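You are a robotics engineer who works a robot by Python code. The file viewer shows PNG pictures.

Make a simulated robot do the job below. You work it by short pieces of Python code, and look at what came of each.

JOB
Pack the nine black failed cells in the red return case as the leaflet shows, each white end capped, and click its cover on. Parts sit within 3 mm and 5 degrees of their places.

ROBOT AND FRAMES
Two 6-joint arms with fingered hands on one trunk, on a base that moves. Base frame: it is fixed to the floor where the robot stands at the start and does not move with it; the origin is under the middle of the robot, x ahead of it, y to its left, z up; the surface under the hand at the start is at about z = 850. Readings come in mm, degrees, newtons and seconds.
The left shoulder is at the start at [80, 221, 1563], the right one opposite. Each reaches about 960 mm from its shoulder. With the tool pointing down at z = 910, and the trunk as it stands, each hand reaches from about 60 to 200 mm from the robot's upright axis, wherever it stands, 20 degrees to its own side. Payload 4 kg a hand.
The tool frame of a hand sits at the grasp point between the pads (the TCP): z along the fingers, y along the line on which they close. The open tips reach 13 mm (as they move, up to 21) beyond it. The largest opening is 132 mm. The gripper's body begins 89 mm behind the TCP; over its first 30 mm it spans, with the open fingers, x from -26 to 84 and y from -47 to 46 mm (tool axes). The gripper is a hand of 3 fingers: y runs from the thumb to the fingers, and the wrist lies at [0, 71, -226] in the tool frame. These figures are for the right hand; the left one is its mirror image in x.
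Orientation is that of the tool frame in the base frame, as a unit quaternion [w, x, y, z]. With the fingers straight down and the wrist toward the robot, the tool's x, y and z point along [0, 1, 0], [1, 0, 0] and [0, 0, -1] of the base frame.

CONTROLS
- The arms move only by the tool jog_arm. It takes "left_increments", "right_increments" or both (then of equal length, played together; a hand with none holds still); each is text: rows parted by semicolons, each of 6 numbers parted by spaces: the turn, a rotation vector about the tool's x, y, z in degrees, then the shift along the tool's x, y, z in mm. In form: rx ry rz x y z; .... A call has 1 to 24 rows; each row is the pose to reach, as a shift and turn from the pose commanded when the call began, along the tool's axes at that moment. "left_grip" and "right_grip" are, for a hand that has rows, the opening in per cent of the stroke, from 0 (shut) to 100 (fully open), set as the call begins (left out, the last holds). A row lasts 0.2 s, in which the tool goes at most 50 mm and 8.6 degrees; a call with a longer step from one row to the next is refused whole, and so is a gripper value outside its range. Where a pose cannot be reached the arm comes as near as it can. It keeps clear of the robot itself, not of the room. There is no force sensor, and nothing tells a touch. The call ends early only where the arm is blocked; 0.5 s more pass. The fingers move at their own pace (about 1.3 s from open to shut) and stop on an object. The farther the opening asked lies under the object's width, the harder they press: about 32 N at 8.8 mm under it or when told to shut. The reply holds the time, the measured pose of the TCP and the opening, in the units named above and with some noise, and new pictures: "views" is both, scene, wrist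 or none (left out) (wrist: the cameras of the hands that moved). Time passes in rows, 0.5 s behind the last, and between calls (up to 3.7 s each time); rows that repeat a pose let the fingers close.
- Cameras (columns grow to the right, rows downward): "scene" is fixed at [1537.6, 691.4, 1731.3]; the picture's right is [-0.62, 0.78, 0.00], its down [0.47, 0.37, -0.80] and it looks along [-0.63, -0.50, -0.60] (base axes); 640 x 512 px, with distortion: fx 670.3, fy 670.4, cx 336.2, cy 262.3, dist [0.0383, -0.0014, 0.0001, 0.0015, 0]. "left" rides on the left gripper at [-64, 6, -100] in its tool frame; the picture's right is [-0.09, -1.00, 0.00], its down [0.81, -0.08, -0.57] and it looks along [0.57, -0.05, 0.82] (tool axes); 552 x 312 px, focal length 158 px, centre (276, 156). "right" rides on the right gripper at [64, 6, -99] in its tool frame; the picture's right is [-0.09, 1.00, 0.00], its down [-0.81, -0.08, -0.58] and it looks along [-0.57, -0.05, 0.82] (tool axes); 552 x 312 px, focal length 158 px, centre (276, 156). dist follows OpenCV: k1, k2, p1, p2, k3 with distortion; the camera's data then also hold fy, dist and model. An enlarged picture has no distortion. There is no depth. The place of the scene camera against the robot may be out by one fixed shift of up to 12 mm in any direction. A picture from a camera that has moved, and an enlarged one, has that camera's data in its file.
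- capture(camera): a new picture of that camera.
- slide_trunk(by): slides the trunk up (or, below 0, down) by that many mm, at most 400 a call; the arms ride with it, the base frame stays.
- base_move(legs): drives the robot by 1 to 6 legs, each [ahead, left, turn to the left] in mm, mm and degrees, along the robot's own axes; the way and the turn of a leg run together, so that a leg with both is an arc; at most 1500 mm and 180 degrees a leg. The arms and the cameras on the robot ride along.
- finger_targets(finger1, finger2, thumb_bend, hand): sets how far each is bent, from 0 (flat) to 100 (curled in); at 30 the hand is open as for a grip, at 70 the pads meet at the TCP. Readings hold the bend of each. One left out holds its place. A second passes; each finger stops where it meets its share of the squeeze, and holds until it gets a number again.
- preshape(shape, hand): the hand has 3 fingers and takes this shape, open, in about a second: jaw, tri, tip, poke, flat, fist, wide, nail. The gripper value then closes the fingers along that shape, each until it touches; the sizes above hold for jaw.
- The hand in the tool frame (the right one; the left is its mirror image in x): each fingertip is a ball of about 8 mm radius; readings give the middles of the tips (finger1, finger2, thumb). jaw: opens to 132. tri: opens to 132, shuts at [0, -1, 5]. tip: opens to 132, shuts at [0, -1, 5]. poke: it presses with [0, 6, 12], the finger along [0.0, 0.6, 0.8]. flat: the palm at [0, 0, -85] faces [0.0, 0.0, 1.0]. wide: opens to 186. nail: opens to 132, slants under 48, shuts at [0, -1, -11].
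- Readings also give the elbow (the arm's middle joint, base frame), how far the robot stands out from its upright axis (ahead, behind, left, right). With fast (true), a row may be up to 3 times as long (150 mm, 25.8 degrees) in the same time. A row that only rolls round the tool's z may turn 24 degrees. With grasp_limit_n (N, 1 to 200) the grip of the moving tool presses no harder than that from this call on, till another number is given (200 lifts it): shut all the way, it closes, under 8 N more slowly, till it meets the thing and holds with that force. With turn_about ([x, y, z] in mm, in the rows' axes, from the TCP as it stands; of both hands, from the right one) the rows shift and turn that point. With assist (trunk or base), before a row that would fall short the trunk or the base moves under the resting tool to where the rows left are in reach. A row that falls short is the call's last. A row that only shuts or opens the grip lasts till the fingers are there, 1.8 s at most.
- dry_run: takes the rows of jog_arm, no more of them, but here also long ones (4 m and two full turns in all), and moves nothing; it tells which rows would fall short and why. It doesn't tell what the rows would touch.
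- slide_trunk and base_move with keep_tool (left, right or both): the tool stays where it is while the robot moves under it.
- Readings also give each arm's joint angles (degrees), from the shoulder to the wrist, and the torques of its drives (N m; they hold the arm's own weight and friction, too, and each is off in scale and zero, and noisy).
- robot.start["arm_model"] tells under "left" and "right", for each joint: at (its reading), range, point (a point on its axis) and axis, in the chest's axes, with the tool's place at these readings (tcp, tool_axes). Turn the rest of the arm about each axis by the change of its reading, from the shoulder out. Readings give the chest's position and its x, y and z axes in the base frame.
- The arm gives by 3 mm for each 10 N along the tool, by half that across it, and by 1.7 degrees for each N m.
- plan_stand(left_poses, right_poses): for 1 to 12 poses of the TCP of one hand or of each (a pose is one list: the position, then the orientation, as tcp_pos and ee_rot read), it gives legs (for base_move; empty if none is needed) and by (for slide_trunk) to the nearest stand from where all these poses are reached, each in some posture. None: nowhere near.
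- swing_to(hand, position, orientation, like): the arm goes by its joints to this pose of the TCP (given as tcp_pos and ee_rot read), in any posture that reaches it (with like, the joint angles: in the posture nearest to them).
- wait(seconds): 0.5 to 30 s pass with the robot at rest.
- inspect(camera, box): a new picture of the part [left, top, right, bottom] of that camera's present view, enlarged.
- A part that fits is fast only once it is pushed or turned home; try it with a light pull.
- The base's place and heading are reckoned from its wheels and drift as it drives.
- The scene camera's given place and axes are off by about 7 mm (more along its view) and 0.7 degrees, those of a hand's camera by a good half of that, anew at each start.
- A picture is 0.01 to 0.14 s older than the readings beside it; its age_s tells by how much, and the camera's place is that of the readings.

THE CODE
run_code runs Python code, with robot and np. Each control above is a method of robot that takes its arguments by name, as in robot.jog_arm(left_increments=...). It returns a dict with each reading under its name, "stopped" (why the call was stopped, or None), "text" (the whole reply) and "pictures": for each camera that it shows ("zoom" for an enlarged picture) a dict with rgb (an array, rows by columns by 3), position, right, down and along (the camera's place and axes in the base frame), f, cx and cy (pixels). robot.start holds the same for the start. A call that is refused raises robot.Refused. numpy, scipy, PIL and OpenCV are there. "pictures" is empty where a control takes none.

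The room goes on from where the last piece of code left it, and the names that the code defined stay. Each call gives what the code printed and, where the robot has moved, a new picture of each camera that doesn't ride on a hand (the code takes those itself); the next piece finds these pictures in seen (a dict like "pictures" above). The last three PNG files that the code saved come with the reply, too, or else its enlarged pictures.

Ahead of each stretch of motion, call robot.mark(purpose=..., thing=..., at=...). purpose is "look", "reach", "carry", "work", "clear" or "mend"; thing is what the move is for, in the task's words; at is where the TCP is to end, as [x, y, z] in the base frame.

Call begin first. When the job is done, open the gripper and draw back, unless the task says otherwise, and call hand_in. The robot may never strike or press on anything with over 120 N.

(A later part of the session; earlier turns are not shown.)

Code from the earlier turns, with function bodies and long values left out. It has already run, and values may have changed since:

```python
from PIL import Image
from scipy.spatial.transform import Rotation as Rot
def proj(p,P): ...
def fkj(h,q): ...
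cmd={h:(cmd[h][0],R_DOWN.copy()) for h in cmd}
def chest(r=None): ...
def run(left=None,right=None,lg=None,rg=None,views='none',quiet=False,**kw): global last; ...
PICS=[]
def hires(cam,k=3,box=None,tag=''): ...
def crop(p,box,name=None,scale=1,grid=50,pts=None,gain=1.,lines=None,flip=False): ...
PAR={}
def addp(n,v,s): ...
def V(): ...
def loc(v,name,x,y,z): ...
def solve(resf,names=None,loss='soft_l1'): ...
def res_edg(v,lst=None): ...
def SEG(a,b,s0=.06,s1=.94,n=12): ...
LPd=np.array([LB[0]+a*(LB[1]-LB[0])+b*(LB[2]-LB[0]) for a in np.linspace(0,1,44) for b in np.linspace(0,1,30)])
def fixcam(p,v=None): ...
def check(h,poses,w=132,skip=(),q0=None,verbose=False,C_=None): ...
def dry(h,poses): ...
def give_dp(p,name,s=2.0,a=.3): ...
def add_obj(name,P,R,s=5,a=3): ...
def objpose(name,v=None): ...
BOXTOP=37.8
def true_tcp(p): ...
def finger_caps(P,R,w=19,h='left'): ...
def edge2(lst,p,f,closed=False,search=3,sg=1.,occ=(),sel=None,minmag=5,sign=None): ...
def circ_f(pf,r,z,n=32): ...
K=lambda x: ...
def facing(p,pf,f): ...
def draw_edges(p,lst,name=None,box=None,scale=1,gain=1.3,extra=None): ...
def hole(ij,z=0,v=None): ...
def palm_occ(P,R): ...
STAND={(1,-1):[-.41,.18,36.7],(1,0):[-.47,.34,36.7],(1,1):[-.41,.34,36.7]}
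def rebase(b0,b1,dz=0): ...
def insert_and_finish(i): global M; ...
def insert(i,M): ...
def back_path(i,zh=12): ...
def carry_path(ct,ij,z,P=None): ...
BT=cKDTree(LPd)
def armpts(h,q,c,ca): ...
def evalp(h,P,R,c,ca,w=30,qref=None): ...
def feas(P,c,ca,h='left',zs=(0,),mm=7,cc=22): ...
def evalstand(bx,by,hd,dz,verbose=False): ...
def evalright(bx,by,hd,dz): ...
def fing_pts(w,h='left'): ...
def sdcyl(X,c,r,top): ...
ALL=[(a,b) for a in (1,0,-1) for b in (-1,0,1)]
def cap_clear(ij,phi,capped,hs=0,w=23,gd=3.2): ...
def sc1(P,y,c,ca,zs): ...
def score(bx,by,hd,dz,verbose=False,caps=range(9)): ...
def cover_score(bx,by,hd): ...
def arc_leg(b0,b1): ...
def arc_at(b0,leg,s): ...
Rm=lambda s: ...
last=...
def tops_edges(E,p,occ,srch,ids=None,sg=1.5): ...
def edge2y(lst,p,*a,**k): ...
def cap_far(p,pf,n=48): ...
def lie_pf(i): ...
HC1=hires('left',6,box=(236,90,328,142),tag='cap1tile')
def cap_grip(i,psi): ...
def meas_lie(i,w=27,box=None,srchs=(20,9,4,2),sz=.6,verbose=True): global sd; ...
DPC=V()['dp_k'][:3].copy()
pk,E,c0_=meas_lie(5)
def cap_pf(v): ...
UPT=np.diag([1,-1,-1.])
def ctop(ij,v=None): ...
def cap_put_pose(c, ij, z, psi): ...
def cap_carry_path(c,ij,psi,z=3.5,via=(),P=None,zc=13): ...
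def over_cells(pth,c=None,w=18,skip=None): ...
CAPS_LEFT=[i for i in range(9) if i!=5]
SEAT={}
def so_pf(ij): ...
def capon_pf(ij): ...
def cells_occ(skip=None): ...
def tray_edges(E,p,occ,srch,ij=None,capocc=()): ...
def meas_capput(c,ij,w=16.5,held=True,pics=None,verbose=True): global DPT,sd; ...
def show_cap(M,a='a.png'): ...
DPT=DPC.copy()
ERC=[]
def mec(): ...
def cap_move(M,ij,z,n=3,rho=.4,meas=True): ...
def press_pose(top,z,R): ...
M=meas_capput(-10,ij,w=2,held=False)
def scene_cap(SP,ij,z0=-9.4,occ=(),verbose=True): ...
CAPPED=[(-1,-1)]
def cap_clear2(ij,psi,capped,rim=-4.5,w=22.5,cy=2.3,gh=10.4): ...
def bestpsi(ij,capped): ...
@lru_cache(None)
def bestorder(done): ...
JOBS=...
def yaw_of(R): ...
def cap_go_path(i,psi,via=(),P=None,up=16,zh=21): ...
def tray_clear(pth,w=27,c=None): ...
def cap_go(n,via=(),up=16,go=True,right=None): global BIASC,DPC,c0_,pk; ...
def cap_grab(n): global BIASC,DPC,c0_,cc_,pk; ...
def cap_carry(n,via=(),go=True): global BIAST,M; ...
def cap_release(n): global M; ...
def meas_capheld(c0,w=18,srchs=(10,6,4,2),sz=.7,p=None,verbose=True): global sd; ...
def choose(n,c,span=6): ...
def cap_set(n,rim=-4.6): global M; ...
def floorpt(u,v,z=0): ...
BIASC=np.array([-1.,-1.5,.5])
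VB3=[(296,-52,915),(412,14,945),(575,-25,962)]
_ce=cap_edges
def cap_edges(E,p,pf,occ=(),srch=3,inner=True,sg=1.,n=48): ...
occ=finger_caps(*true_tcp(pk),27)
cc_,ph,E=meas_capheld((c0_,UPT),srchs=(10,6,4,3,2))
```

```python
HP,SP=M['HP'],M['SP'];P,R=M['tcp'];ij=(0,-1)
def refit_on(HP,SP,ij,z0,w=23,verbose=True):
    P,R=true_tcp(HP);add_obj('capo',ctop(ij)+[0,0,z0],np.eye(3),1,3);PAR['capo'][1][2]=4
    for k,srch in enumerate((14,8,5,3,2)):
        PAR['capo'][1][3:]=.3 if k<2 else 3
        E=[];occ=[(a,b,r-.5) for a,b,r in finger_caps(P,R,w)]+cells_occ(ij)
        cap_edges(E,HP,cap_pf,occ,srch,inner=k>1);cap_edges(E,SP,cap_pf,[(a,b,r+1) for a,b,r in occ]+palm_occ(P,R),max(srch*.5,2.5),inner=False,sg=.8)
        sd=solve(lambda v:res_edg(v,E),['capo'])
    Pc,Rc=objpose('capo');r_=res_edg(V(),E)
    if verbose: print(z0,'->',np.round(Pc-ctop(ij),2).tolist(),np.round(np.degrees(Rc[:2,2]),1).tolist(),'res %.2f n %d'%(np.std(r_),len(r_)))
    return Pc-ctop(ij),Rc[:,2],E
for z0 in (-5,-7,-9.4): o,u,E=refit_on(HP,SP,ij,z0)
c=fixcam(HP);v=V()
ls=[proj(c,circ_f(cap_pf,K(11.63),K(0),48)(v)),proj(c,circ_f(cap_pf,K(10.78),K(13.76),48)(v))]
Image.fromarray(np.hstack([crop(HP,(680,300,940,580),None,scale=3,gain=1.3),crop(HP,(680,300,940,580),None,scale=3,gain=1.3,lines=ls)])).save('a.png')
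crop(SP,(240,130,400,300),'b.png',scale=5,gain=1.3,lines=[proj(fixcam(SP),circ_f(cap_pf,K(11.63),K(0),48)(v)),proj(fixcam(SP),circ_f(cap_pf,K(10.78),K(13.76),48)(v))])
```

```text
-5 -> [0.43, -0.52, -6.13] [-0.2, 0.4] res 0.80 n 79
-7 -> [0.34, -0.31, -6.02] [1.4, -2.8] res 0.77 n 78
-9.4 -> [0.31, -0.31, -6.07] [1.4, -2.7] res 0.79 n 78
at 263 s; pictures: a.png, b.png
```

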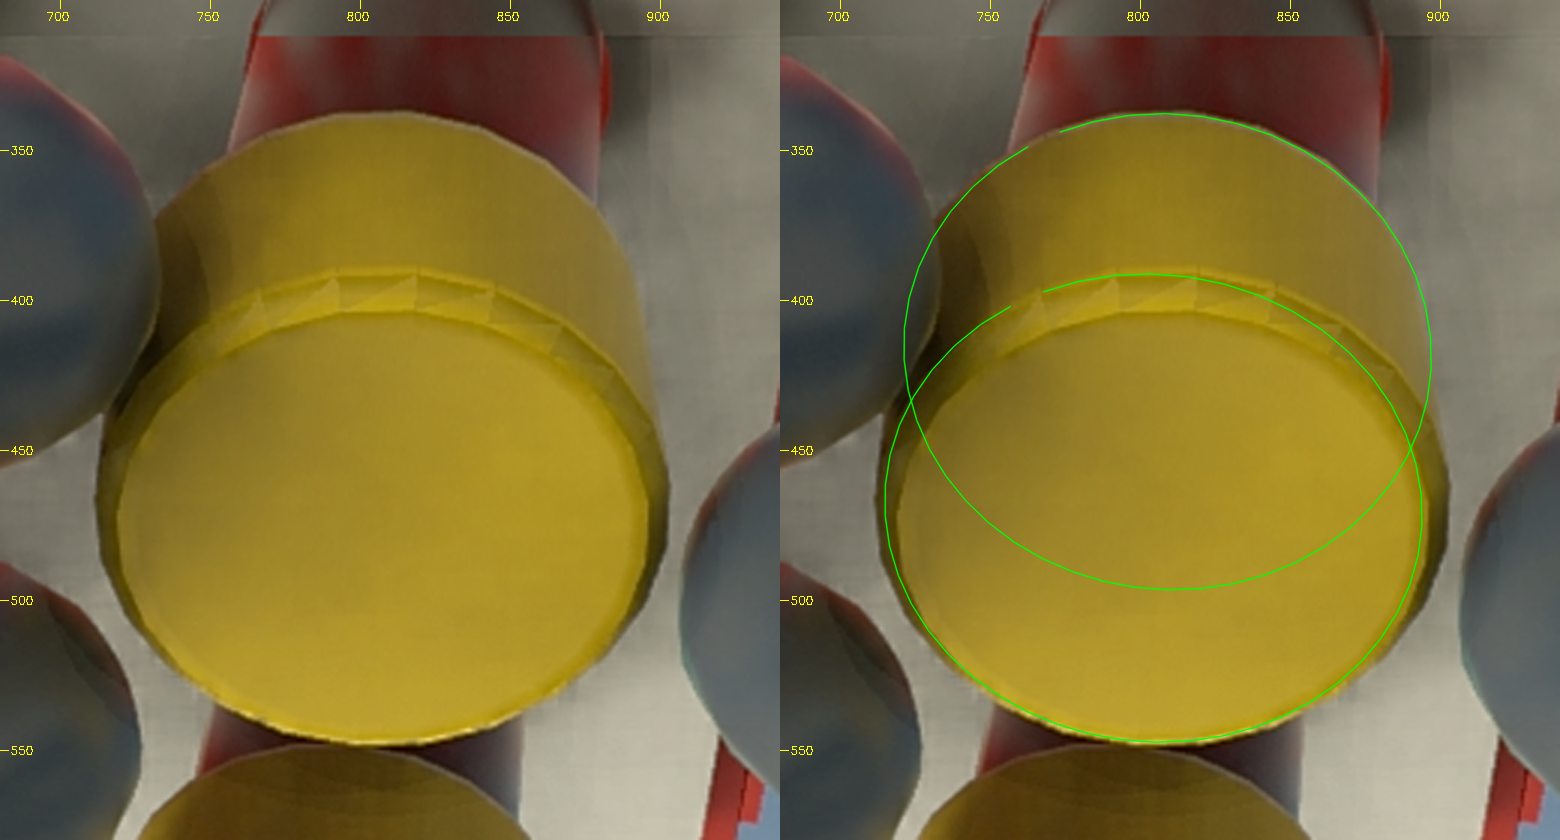

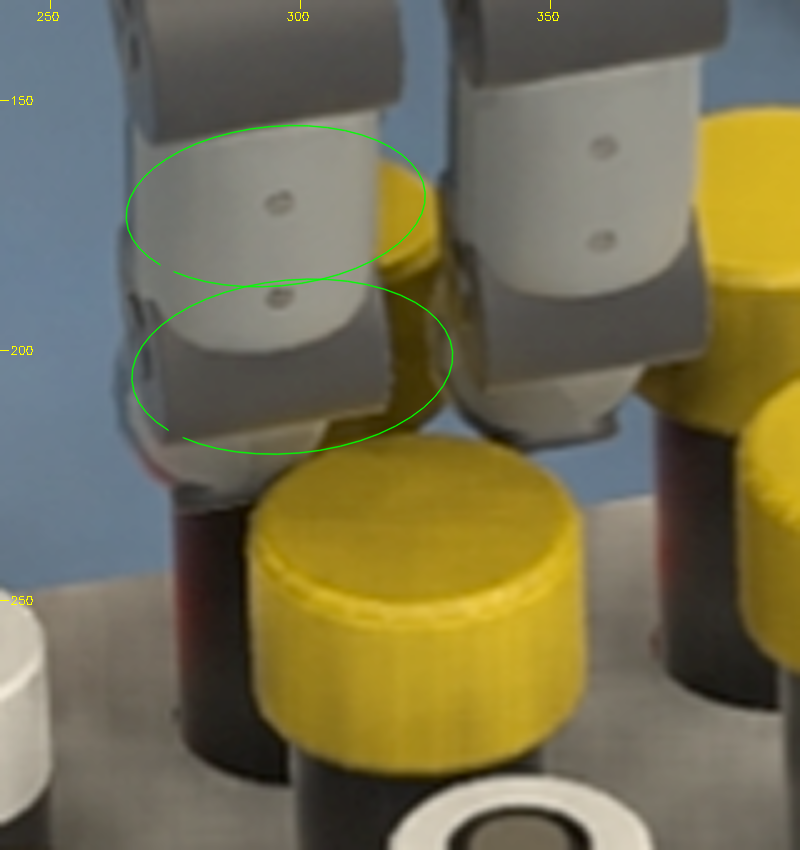

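```python
def refit_multi(HP,SP,ij,z0=-9.4,w=23,verbose=True):
    P,R=true_tcp(HP);best=None;occ=[(a,b,r-.5) for a,b,r in finger_caps(P,R,w)]+cells_occ(ij)
    for tx in (-4,0,4):
      for ty in (-2,2):
        u=np.array([0,0,1.])+R@np.radians([tx,ty,0]);Rc=Rot.from_rotvec(np.cross([0,0,1.],u/np.linalg.norm(u))).as_matrix()
        add_obj('capo',ctop(ij)+[0,0,z0],Rc,1.5,3);PAR['capo'][1][2]=4
        for k,srch in enumerate((16,6,3,2)):
            PAR['capo'][1][3:]=.2 if k<1 else 3;PAR['capo'][1][2]=.3 if k<1 else 4
            E=[];cap_edges(E,HP,cap_pf,occ,srch,inner=k>0);cap_edges(E,SP,cap_pf,[(a,b,r+1) for a,b,r in occ]+palm_occ(P,R),max(srch*.5,2.5),inner=False,sg=.8)
            solve(lambda v:res_edg(v,E),['capo'])
        Pc,Rc=objpose('capo');r_=res_edg(V(),E);s=np.exp(-r_**2/.3).sum()
        if verbose: print(tx,ty,'->',np.round(Pc-ctop(ij),2).tolist(),np.round(np.degrees(Rc[:2,2]),1).tolist(),'res %.2f n %d s %.0f'%(np.std(r_),len(r_),s))
        if best is None or s>best[0]: best=(s,Pc,Rc,E)
    add_obj('capo',best[1],best[2]);return best[1]-ctop(ij),best[2][:,2],best[3]
o,u,E=refit_multi(HP,SP,ij);v=V()
ls=[proj(c,circ_f(cap_pf,K(11.63),K(0),48)(v)),proj(c,circ_f(cap_pf,K(10.78),K(13.76),48)(v))]
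crop(HP,(680,300,940,580),'a.png',scale=3,gain=1.3,lines=ls)
crop(SP,(240,130,400,300),'b.png',scale=5,gain=1.3,lines=[proj(fixcam(SP),circ_f(cap_pf,K(11.63),K(0),48)(v)),proj(fixcam(SP),circ_f(cap_pf,K(10.78),K(13.76),48)(v))])
```

```text
-4 -2 -> [0.31, -0.2, -6.07] [1.5, -3.9] res 0.66 n 73 s 37
-4 2 -> [0.47, -0.28, -5.73] [1.6, -4.3] res 0.65 n 72 s 35
0 -2 -> [0.51, -0.35, -6.12] [-1.2, -2.1] res 0.68 n 80 s 41
0 2 -> [0.46, -0.59, -6.08] [-0.3, 1.2] res 0.71 n 81 s 39
4 -2 -> [0.88, -0.32, -6.1] [-5.3, -2.2] res 0.44 n 103 s 68
4 2 -> [0.88, -0.38, -6.01] [-4.7, -1.6] res 0.60 n 78 s 52
at 263 s; pictures: a.png, b.png
```

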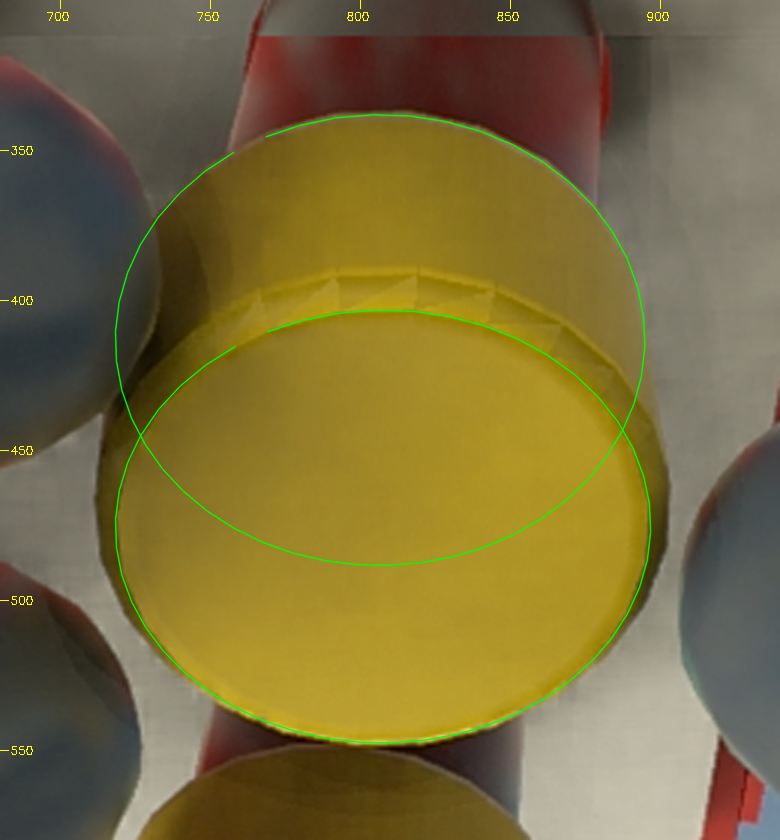

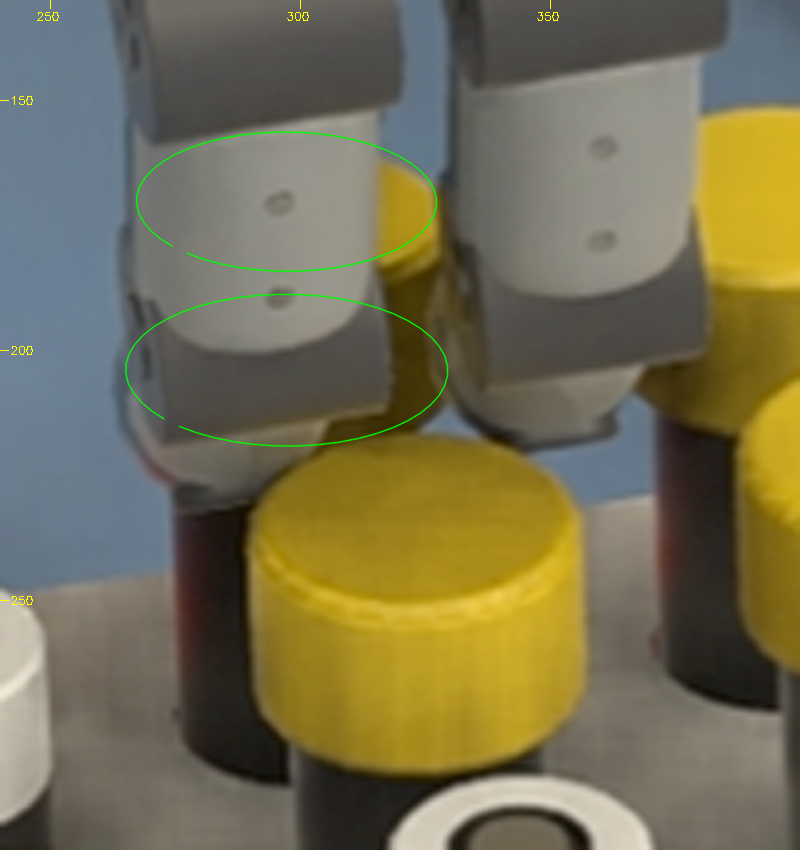

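```python
P0,R0_=cmd['left'];sh=R0_@[-1.6,.5,0]
run(left=[(P0+sh+[0,0,z],R0_) for z in (1.5,6,12,16)],quiet=True)
M=meas_capput(-9,ij,w=23,held=False);o,u,E=refit_multi(M['HP'],M['SP'],ij);M['E']=E;show_cap(M)
```

```text
rim vs cell top [0.59, -0.51, -8.75] tilt [0.0, 0.1] | in tool [-2.88, 2.31, 33.06] | cell off [0.0, -0.0] res 0.39 n 515 sd [0.08, 0.08, 0.17] true-cmd [-1.6, -3.3, -0.5] box [680.1, -122.7, -34.5]
-4 -2 -> [0.58, -0.5, -8.77] [0.0, -0.0] res 0.51 n 119 s 79
-4 2 -> [0.6, -0.51, -8.72] [0.1, 0.0] res 0.50 n 119 s 81
0 -2 -> [0.6, -0.5, -8.74] [0.0, -0.0] res 0.50 n 120 s 80
0 2 -> [0.59, -0.51, -8.74] [0.1, 0.1] res 0.50 n 120 s 80
4 -2 -> [0.65, -0.6, -8.8] [-1.0, 1.3] res 0.63 n 104 s 58
4 2 -> [0.58, -0.53, -8.74] [0.1, 0.2] res 0.58 n 120 s 78
at 264 s; pictures: scene, a.png
```

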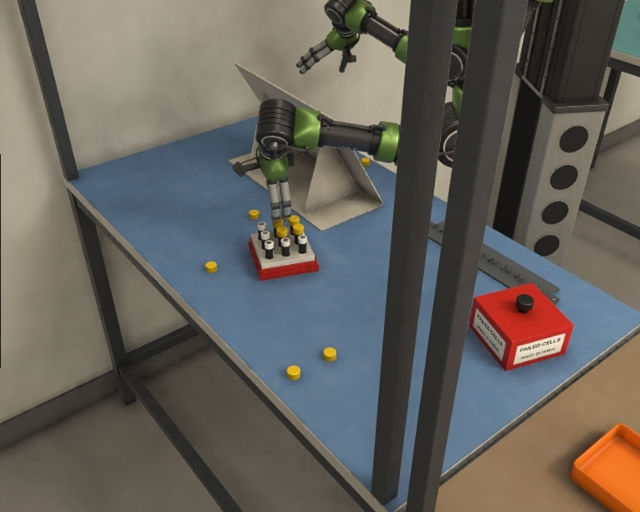

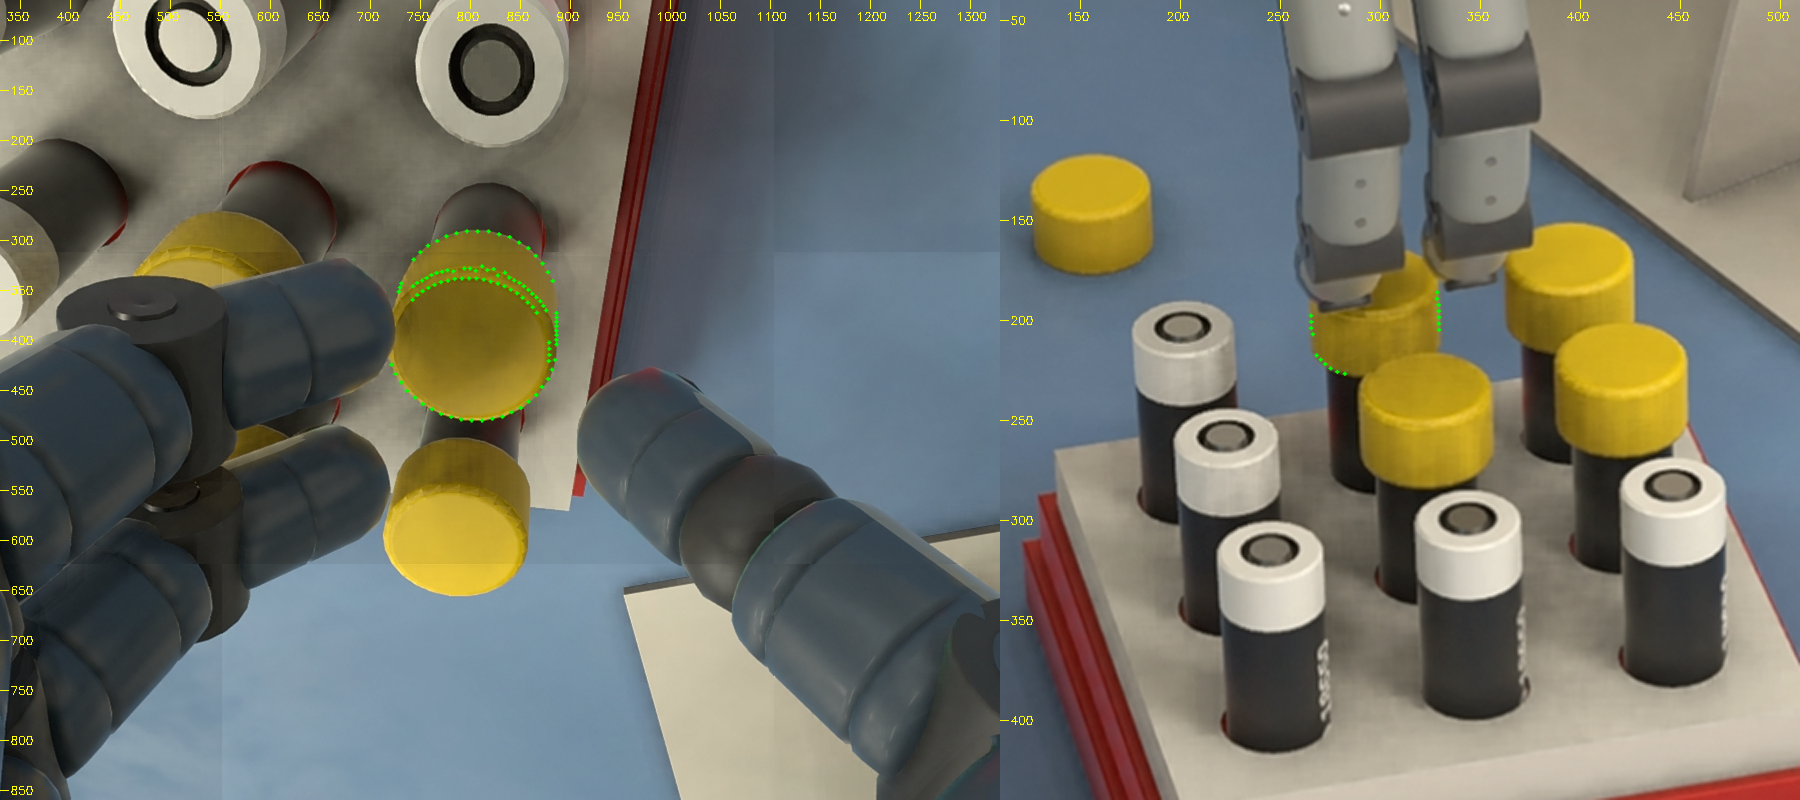

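```python
CAPPED.append(ij);SEAT[ij]=-9.2;STAND[ij]=(np.array(STAND[ij])+[.4,-.35,0]).tolist()
_cgp=cap_go_path
def cap_go_path(i,psi,via=(),P=None,up=16,zh=21):
    if up>0: return _cgp(i,psi,via,P,up,zh)
    out,pth=_cgp(i,psi,via,P,.01,zh);return [],pth
def cap_go(n,via=(),up=16,go=True,right=None):
    global pk,c0_,BIASC,DPC
    i,psi,ij,psi2=JOBS[n];out,pth=cap_go_path(i,psi,via,up=up)
    if i in CAPS_LEFT: CAPS_LEFT.remove(i)
    m,cl,q=check('left',out+pth,w=27,skip=('tray','table'));oc=over_cells(out+pth,w=24)[len(out):];tc_=tray_clear(pth);print('cells',oc,'tray',round(tc_))
    if not go or not dry('left',out+pth) or cl<18 or min(oc)<6 or tc_<15: print('NOT RUN');return False
    if out: run(left=out,quiet=True)
    robot.mark(purpose='reach',thing='yellow cap %d'%(n+2),at=list(map(float,cap_grip(i,psi)[0])))
    run(left=pth,right=right,lg=27/1.32,quiet=True);print(last['stopped'],last['left_grip_width'])
    pk,E,c0_=meas_lie(i,sz=.8);draw_edges(pk,E,'c.png',scale=1.5);r_=res_edg(V(),E)
    if np.std(r_)>.8 or len(r_)<50: print('ODD');return False
    return True
def survey(name='b.png'):
    SP=hires('scene',6,box=(228,190,334,275),tag='survey');Ea=[]
    for k in CAPPED:
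        o,E=scene_cap(SP,k);Ea+=E
    draw_edges(SP,Ea,name,box=(110,100,510,440),scale=2.5,gain=1.2);return SP
VIA2=[(570,-22,956),(410,14,930),(288,-52,912),(240,-170,905)]
BIASC=np.array([-2.,-.6,-.2]);GH=10.9
ok=cap_go(3,via=VIA2,up=0)
SPs=survey()
```

```text
rows 18 margins [24, 22, 20, 19, 21, 25, 24, 23, 24, 27, 30, 31, 31, 32, 34, 35, 37, 38] maxdq 13
clear {'rack': (55, 8), 'board': (40, 9)}
cells [13, 16, 17, 43, 80, 99, 99, 99, 99, 99, 99, 99, 99, 99, 99, 99, 99, 99] tray 54
every row is in reach
None 26.2
cap bottom in tool [-0.8, 1.7, 36.33] dp [-0.5, -1.36, -0.75] true-cmd [-1.9, 0.6, -0.5] res 0.31 n 108
(-1, -1) rim vs cell top [0.19, -0.39, -10.89] n 45
(-1, 0) rim vs cell top [-0.01, 0.03, -9.55] n 60
(0, 0) rim vs cell top [-0.18, 0.13, -9.46] n 56
(0, -1) rim vs cell top [0.01, -0.21, -9.49] n 46
at 268 s; pictures: scene, c.png, b.png
```

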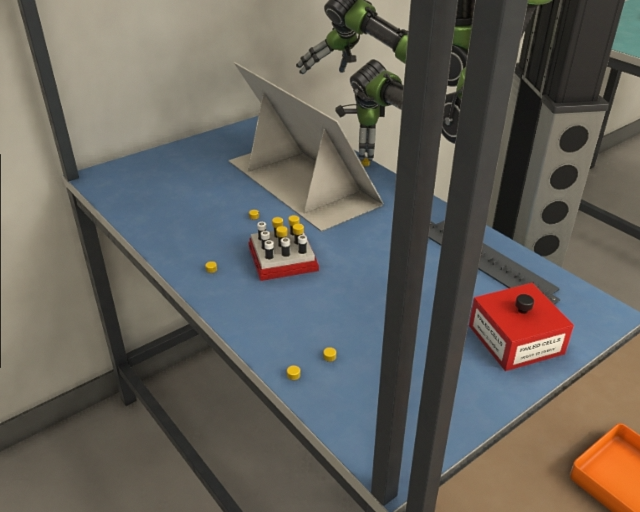

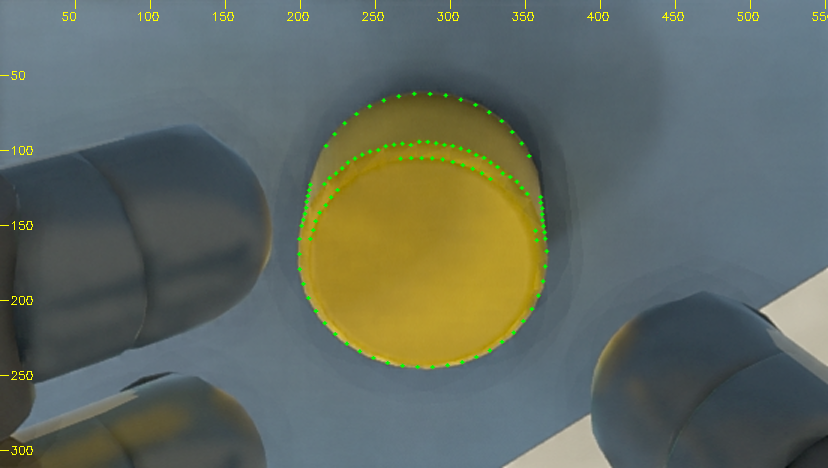

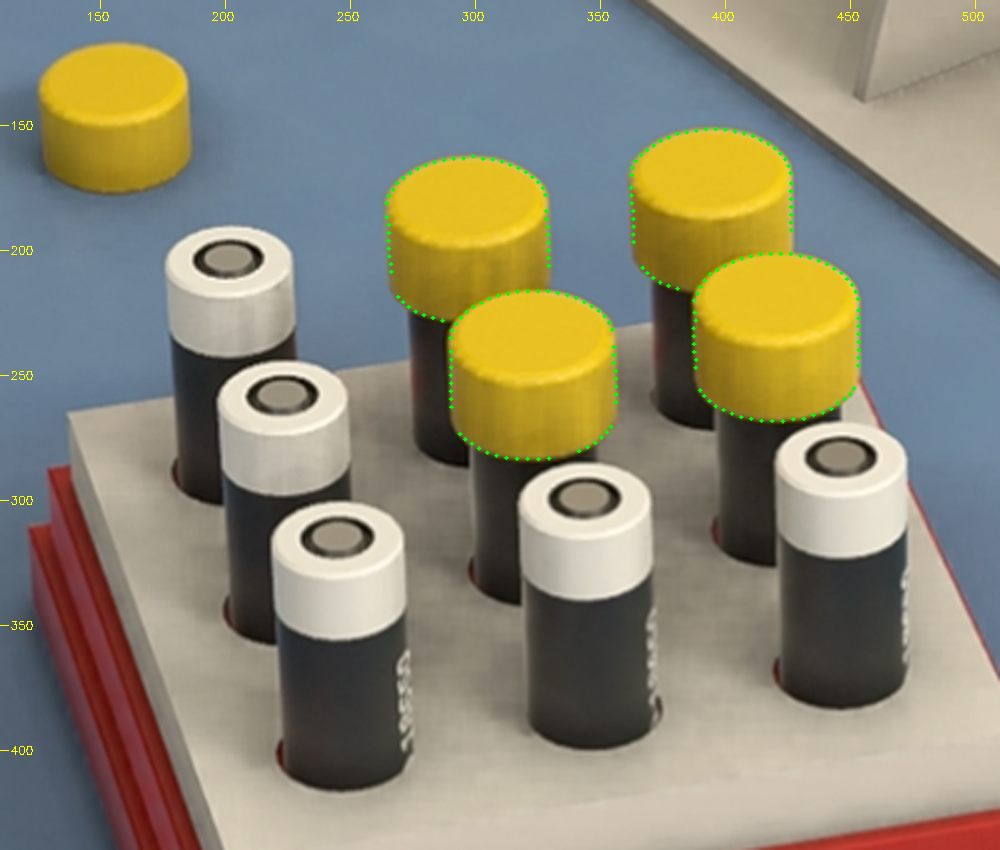

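```python
ps=[p for p in PICS if p.get('tag') in ('scput','press2','survey')]
print([(n_,p['tag']) for n_,p in enumerate(ps)])
sel=[ps[4],ps[5],ps[8],ps[11],ps[-1]]
Image.fromarray(np.hstack([crop(p,(355,140,440,290),None,scale=4,gain=1.2,grid=10) for p in sel])).save('a.png')
for p in sel[2:]: scene_cap(p,(-1,-1))
print(V()['box'],STAND[(-1,-1)])
```

```text
[(0, 'scput'), (1, 'scput'), (2, 'scput'), (3, 'scput'), (4, 'scput'), (5, 'press2'), (6, 'scput'), (7, 'scput'), (8, 'scput'), (9, 'scput'), (10, 'scput'), (11, 'scput'), (12, 'scput'), (13, 'scput'), (14, 'scput'), (15, 'scput'), (16, 'scput'), (17, 'survey')]
(-1, -1) rim vs cell top [0.32, -0.36, -10.89] n 28
(-1, -1) rim vs cell top [0.0, 0.0, -9.4] n 0
(-1, -1) rim vs cell top [0.19, -0.39, -10.89] n 45
[ 680.1 -122.7  -34.5] [-0.0860316226762734, 0.4628225384647351, 36.857799618005515]
at 268 s; pictures: a.png
```

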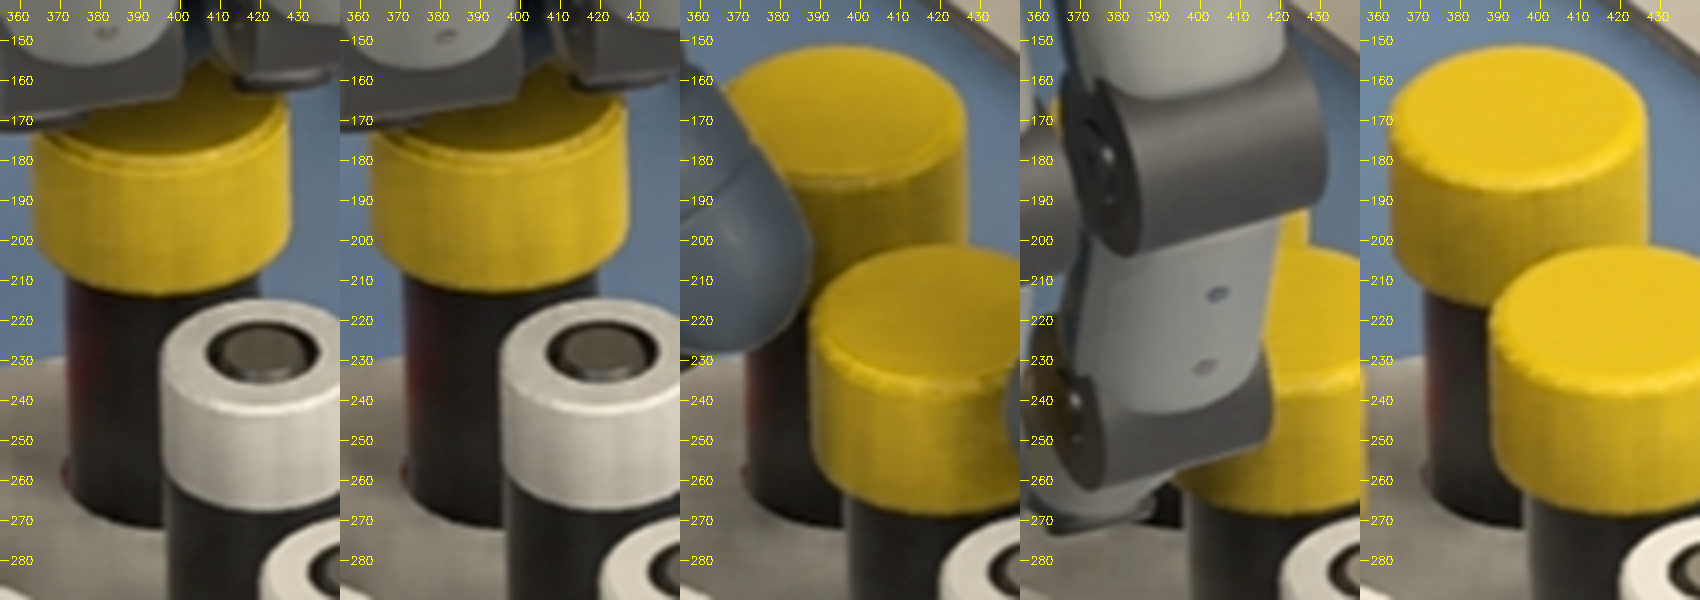

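```python
hp=[p for p in PICS if p.get('tag')=='cput'];sp=[p for p in PICS if p.get('tag')=='scput'];print(len(hp),len(sp))
def tri_caps(HP,SP,ids,unc,w=23,verbose=True):
    # camera from the bare cells only, then each cap free
    global CAPPED
    give_dp(HP,'tri',1.5,.15);PAR['dp_tri'][0][:3]=DPT;PAR['dp_tri'][2][:3]=DPT
    for k in ALL: addp('so%d%d'%k,[0,0],.15)
    for srch in (16,7,3):
        P,R=true_tcp(HP);occ=finger_caps(P,R,w);E=[];co=[(P+R@[0,2,10],P+R@[0,2,6],14)]
        for k in unc:
            o=occ+cells_occ(k)+co;edge2(E,HP,circ_f(so_pf(k),K(5.1),K(0),20),True,srch,1.2,o,minmag=15)
        cn=lambda a,b:(lambda v:loc(v,'box',57*a,57*b,BOXTOP))
        for a_,b_ in [((1,-1),(-1,-1)),((1,1),(1,-1)),((-1,-1),(-1,1)),((-1,1),(1,1))]: edge2(E,HP,SEG(cn(*a_),cn(*b_),.03,.97,20),False,min(srch,8),2.,occ+cells_occ()+co,minmag=12)
        solve(lambda v:res_edg(v,E),['dp_tri'])
    out={}
    for k in ids:
        add_obj('capo',ctop(k)+[0,0,-10],np.eye(3),2,1.5);PAR['capo'][1][2]=3
        for srch in (14,7,3,2):
            E=[];o=occ+cells_occ(k)+co;cap_edges(E,HP,cap_pf,o,srch,inner=srch<5);cap_edges(E,SP,cap_pf,cells_occ(k),max(srch*.5,2.5),inner=False,sg=.6)
            sd=solve(lambda v:res_edg(v,E),['capo'])
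        Pc,Rc=objpose('capo');out[k]=Pc-hole(k,36.75)
        if verbose: print(k,np.round(out[k],2).tolist(),np.round(np.degrees(Rc[:2,2]),1).tolist(),'n',len(res_edg(V(),E)),'res %.2f'%np.std(res_edg(V(),E)),np.round(sd['capo'][:3],2).tolist())
    return out
unc=[(1,-1),(1,0),(1,1),(0,1),(-1,1)]
for n_,ids in [(7,[(-1,-1)]),(10,[(-1,-1),(-1,0)]),(12,[(-1,-1)]),(15,[(-1,-1)])]:
    print(n_);tri_caps(hp[n_],SPs,ids,unc)
```

```text
16 16
7
(-1, -1) [0.18, 0.09, -10.77] [-0.3, 0.1] n 83 res 0.62 [0.21, 0.2, 0.2]
10
(-1, -1) [-1.33, -1.14, -12.09] [3.1, 1.6] n 119 res 0.99 [0.1, 0.08, 0.08]
(-1, 0) [-0.38, -0.56, -10.25] [-2.6, 3.1] n 127 res 1.20 [0.09, 0.07, 0.06]
12
(-1, -1) [0.14, 0.1, -10.72] [-0.3, -0.0] n 129 res 0.48 [0.06, 0.05, 0.05]
15
(-1, -1) [0.17, 0.18, -10.73] [-0.1, -0.9] n 78 res 0.51 [0.1, 0.08, 0.06]
at 268 s; pictures: none, as the robot has not moved
```

```python
SEAT[(-1,-1)]=-10.75;STAND[(-1,-1)]=[.15,.12,36.75]
for k in CAPPED[1:]: SEAT[k]=-9.45
ok=cap_grab(3)
VB2=[(243,-170,905),(292,-52,922),(412,14,947),(585,-25,962)]
if ok: rim=choose(3,cc_);cap_carry(3,via=VB2,go=False)
```

```text
cap bottom in tool [0.48, 2.82, 16.75] dp [-1.07, -0.7, -1.13] true-cmd [-1.9, -0.5, 0.7] res 0.41 n 116
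cap bottom in tool [-0.63, 3.21, 15.34] dp [-2.44, -2.18, 0.05] true-cmd [-2.9, -0.2, 0.1] res 0.43 n 111
closed 16.4 [[-11.6, 16.6, 4.3], [12.2, 16.3, 5.1], [0.1, -15.0, 3.2]]
held: bottom in tool [-0.06, 3.0, 14.28] tilt x 0.37 y 3.13 res 0.70 n 77 sd [0.12, 0.09, 0.19, 0.29, 0.45, 3.0]
release at -4.5 psi 73 clear 1.3
rows 21 margins [39, 35, 31, 29, 27, 26, 26, 23, 20, 20, 22, 24, 26, 26, 27, 29, 30, 32, 33, 34, 34] maxdq 13
clear {'board': (44, 7)}
cells [99, 99, 99, 99, 99, 99, 99, 99, 99, 99, 99, 99, 93, 56, 24, 19, 18, 16, 8, 6, 4] tray 39
NOT RUN
at 271 s; pictures: scene, c.png
```

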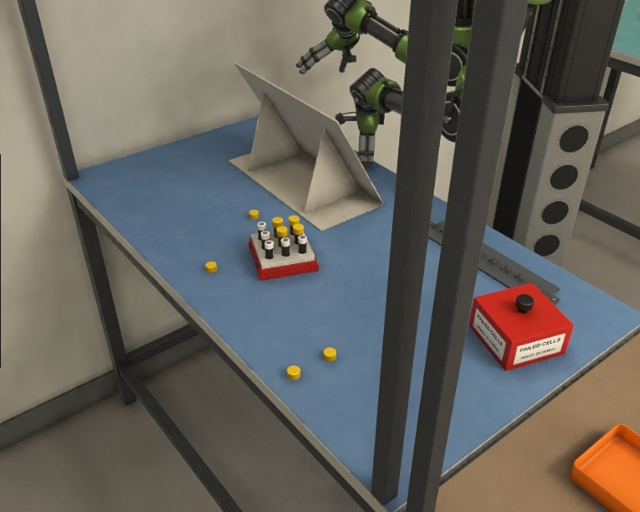

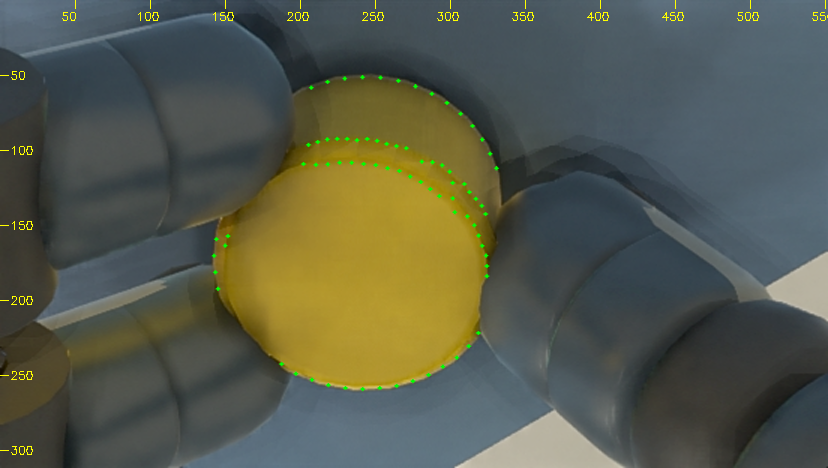

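```python
def cap_set(n,rim=-4.6):
    global M
    i,psi,ij,psi2=JOBS[n];c_start=M['ct'][0].copy()
    if np.hypot(*M['off'][:2])>2.1: M=cap_move(M,ij,1.8,n=2,rho=.3)
    M=cap_move(M,ij,rim,n=4,rho=.28)
    if M['off'][2]>-2.6 or abs(M['ct'][0][2]-c_start[2])>1.0 or np.hypot(*M['u'][:2])>.09: print('CAUGHT');show_cap(M);return False
    return cap_release(n)
def cap_release(n):
    global M
    i,psi,ij,psi2=JOBS[n];ERC.append(M['tcp'][0]-cmd['left'][0])
    robot.mark(purpose='clear',thing='yellow cap %d'%(n+2),at=list(map(float,cmd['left'][0]+[0,0,16])))
    run(left=[cmd['left']],lg=23.5/1.32,quiet=True)
    M=meas_capput(-9,ij,w=23,held=False);show_cap(M)
    if M['off'][2]<-8.4 and np.hypot(*M['u'][:2])<.06:
        seated(ij);return True
    print('NOT SEATED');return False
def seated(ij):
    CAPPED.append(ij);SEAT[ij]=-9.45;STAND[ij]=(np.array(STAND[ij])+.7*np.r_[(M['B']-ctop(ij))[:2],0]).tolist();print('SEATED',ij)
print(mec())
if cap_carry(3,via=VB2): ok=cap_set(3,rim)
```

```text
[ 0.4 -2.8  0.7]
rows 21 margins [39, 35, 31, 29, 27, 26, 26, 23, 20, 20, 22, 24, 26, 26, 27, 29, 30, 32, 33, 34, 34] maxdq 13
clear {'board': (44, 7)}
cells [99, 99, 99, 99, 99, 99, 99, 99, 99, 99, 99, 99, 93, 56, 24, 19, 18, 16, 8, 6, 4] tray 39
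every row is in reach
None 16.8
rim vs cell top [-0.68, -1.02, 3.94] tilt [0.1, 0.6] | in tool [-0.29, 2.77, 14.41] | cell off [0.04, 0.11] res 0.25 n 457 sd [0.12, 0.1, 0.13] true-cmd [-0.3, -3.4, 1.3] box [680.1, -122.7, -34.5]
   asked [0.25, 0.69, -8.11] None w 16.8
rim vs cell top [-0.24, 0.04, -4.94] tilt [-0.2, 0.3] | in tool [-0.43, 2.82, 14.33] | cell off [0.08, -0.09] res 0.28 n 432 sd [0.12, 0.1, 0.13] true-cmd [-0.2, -3.3, 0.4] box [680.1, -122.7, -34.5]
rim vs cell top [0.3, -0.07, -9.27] tilt [-0.5, 0.5] | in tool [-1.21, 2.71, 18.67] | cell off [-0.0, -0.0] res 0.32 n 447 sd [0.1, 0.08, 0.12] true-cmd [-0.5, -3.1, 0.4] box [680.1, -122.7, -34.5]
SEATED (1, 0)
at 278 s; pictures: scene, b.png, a.png
```

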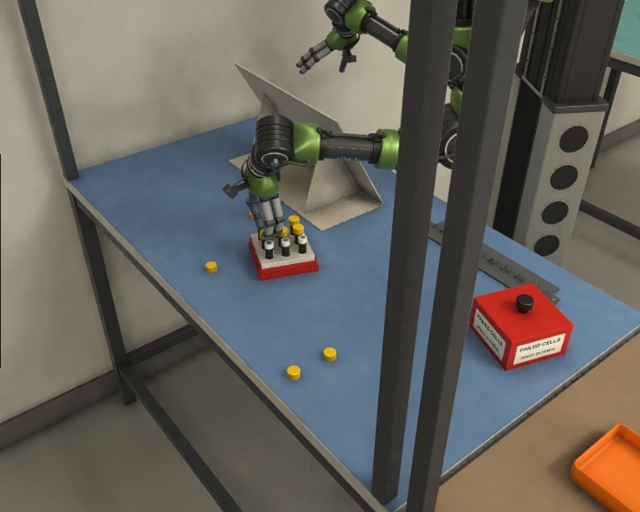

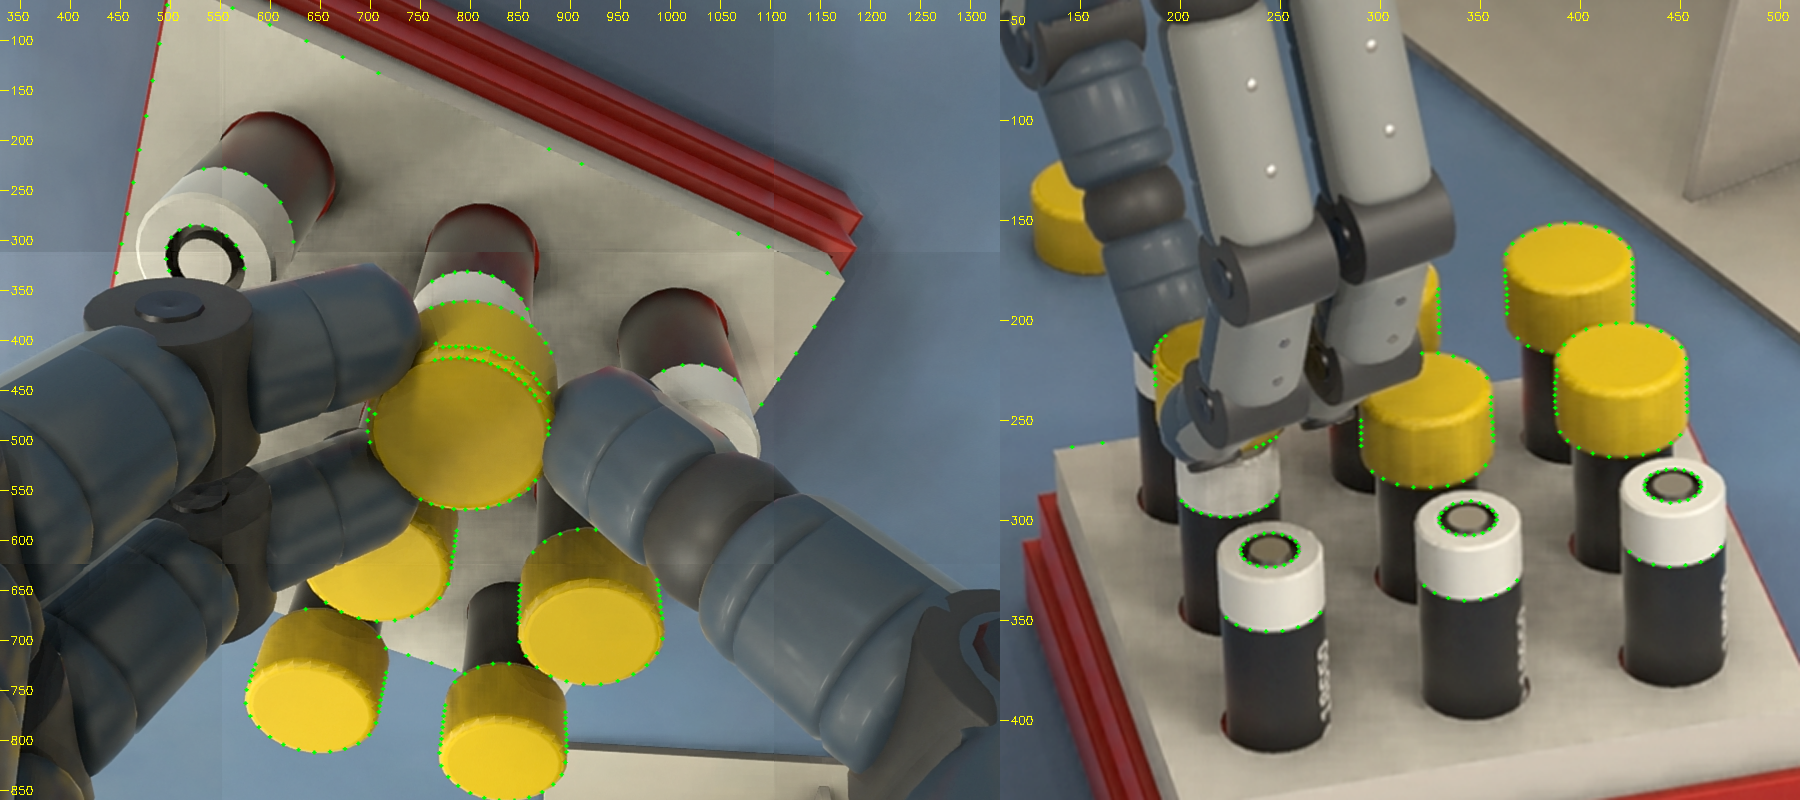

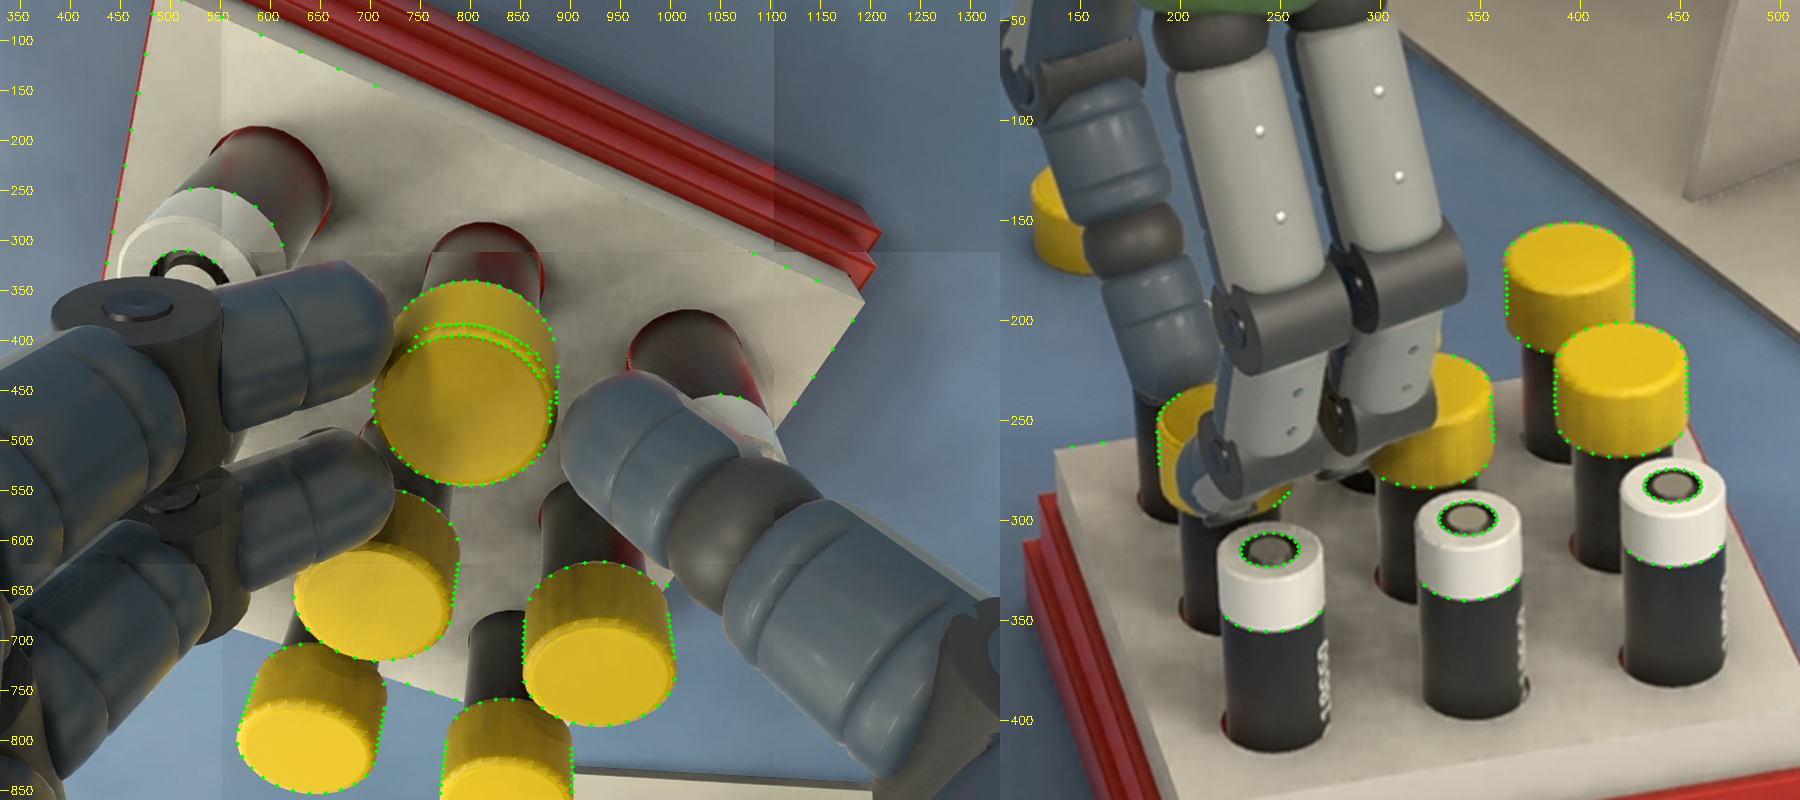

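```python
c,ca=chest();QR=np.array([-15,35,0,35,35,-75,75.])
for y in (-5,0,5,10,15,20,25,30,40):
    o=[]
    for z in (0,21,45):
        G=cap_grip(0,y);q,m,cl=evalp('left',G[0]+[0,0,z],G[1],c,ca,qref=QR);o.append((round(m),round(cl)))
    q,m,cl=evalp('left',*G,c,ca,qref=QR);q0,_,_=evalp('left',*cap_grip(0,y),c,ca,qref=QR)
    print(y,o,None if q0 is None else np.round(q0).tolist())
G=cap_grip(0,15);q,m,cl=evalp('left',*G,c,ca,qref=QR);print(np.round(c+fkj('left',q)[3]@ca.T).tolist())
A,ra=armpts('left',q,c,ca);d,k=BT.query(A);print(np.round(d),LPd[k[np.argmin(d)]])
```

```text
-5 [(-99, -99), (20, 45), (15, 43)] None
0 [(14, 49), (21, 42), (16, 41)] [-20.0, 41.0, 0.0, 24.0, 35.0, -87.0, 54.0]
5 [(19, 43), (23, 39), (18, 40)] [-20.0, 39.0, 0.0, 29.0, 37.0, -87.0, 59.0]
10 [(24, 39), (25, 37), (20, 39)] [-19.0, 36.0, 0.0, 34.0, 38.0, -85.0, 64.0]
15 [(27, 35), (27, 34), (23, 36)] [-19.0, 34.0, 0.0, 37.0, 39.0, -84.0, 69.0]
20 [(30, 31), (29, 32), (25, 34)] [-19.0, 32.0, 0.0, 40.0, 40.0, -82.0, 73.0]
25 [(33, 29), (32, 30), (28, 33)] [-19.0, 31.0, 0.0, 43.0, 41.0, -80.0, 78.0]
30 [(36, 27), (34, 28), (30, 31)] [-19.0, 29.0, 0.0, 46.0, 41.0, -77.0, 82.0]
40 [(41, 24), (39, 26), (36, 29)] [-19.0, 26.0, 0.0, 51.0, 41.0, -72.0, 91.0]
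[[407.0, 223.0, 1627.0], [407.0, 223.0, 1523.0], [520.0, 8.0, 1236.0], [563.0, -73.0, 1165.0], [665.0, -269.0, 1091.0], [622.0, -280.0, 1038.0]]
[538. 445. 352. 261. 172.  88.  87. 101. 123. 147. 172. 197.] [ 502.2 -115.  1116.3]
at 278 s; pictures: none, as the robot has not moved
```

```python
BIASC=np.array([-.8,-3.6,.4]);GH=10.7;CY=2.3
ok=cap_go(4,via=[(655,-225,950)])
if ok: ok=cap_grab(4)
if ok: rim=choose(4,cc_);cap_carry(4,go=False)
```

```text
rows 12 margins [34, 33, 33, 31, 29, 27, 25, 24, 24, 24, 25, 26] maxdq 7
clear {'gusset': (35, 11), 'board': (40, 11)}
cells [12, 15, 16, 17, 28, 37, 50, 68, 83, 90] tray 46
every row is in reach
None 26.4
cap bottom in tool [-0.97, 4.39, 35.67] dp [-1.24, -4.05, -1.64] true-cmd [-3.1, -3.8, -0.4] res 0.86 n 94
ODD
at 281 s; pictures: scene, c.png
```

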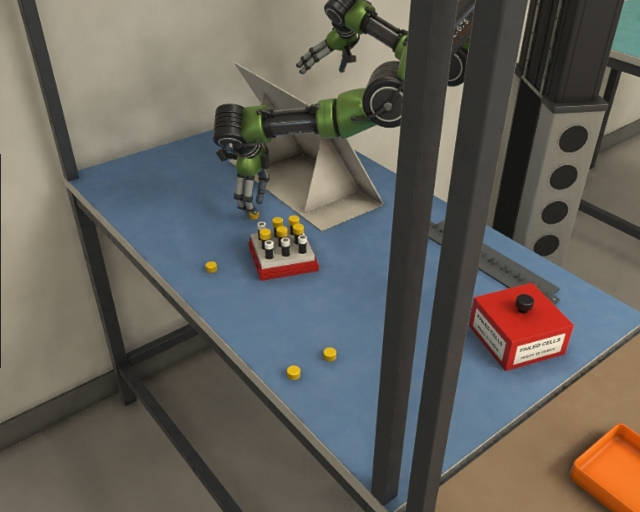

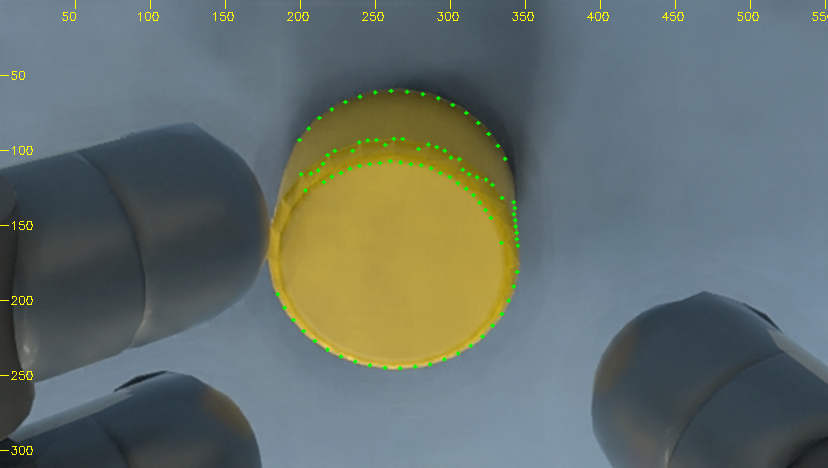

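```python
ok=cap_grab(4);print(ok)
rim=choose(4,cc_);cap_carry(4,go=False)
```

```text
cap bottom in tool [-0.82, 2.19, 15.6] dp [-0.76, -2.44, 0.7] true-cmd [-2.3, -2.9, 0.1] res 0.42 n 101
closed 14.0 [[-11.5, 17.8, 5.8], [12.1, 15.8, 5.6], [0.9, -15.2, 3.7]]
held: bottom in tool [-0.85, 3.4, 14.91] tilt x 1.89 y 2.07 res 0.73 n 73 sd [0.09, 0.11, 0.19, 0.26, 0.47, 3.0]
True
release at -4.5 psi 55 clear 1.4
rows 10 margins [27, 23, 22, 21, 22, 23, 24, 25, 26, 26] maxdq 12
clear {'gusset': (38, 0), 'board': (39, 0)}
cells [92, 80, 70, 60, 37, 22, 17, 8, 6, 4] tray 39
NOT RUN
at 284 s; pictures: scene, c.png
```

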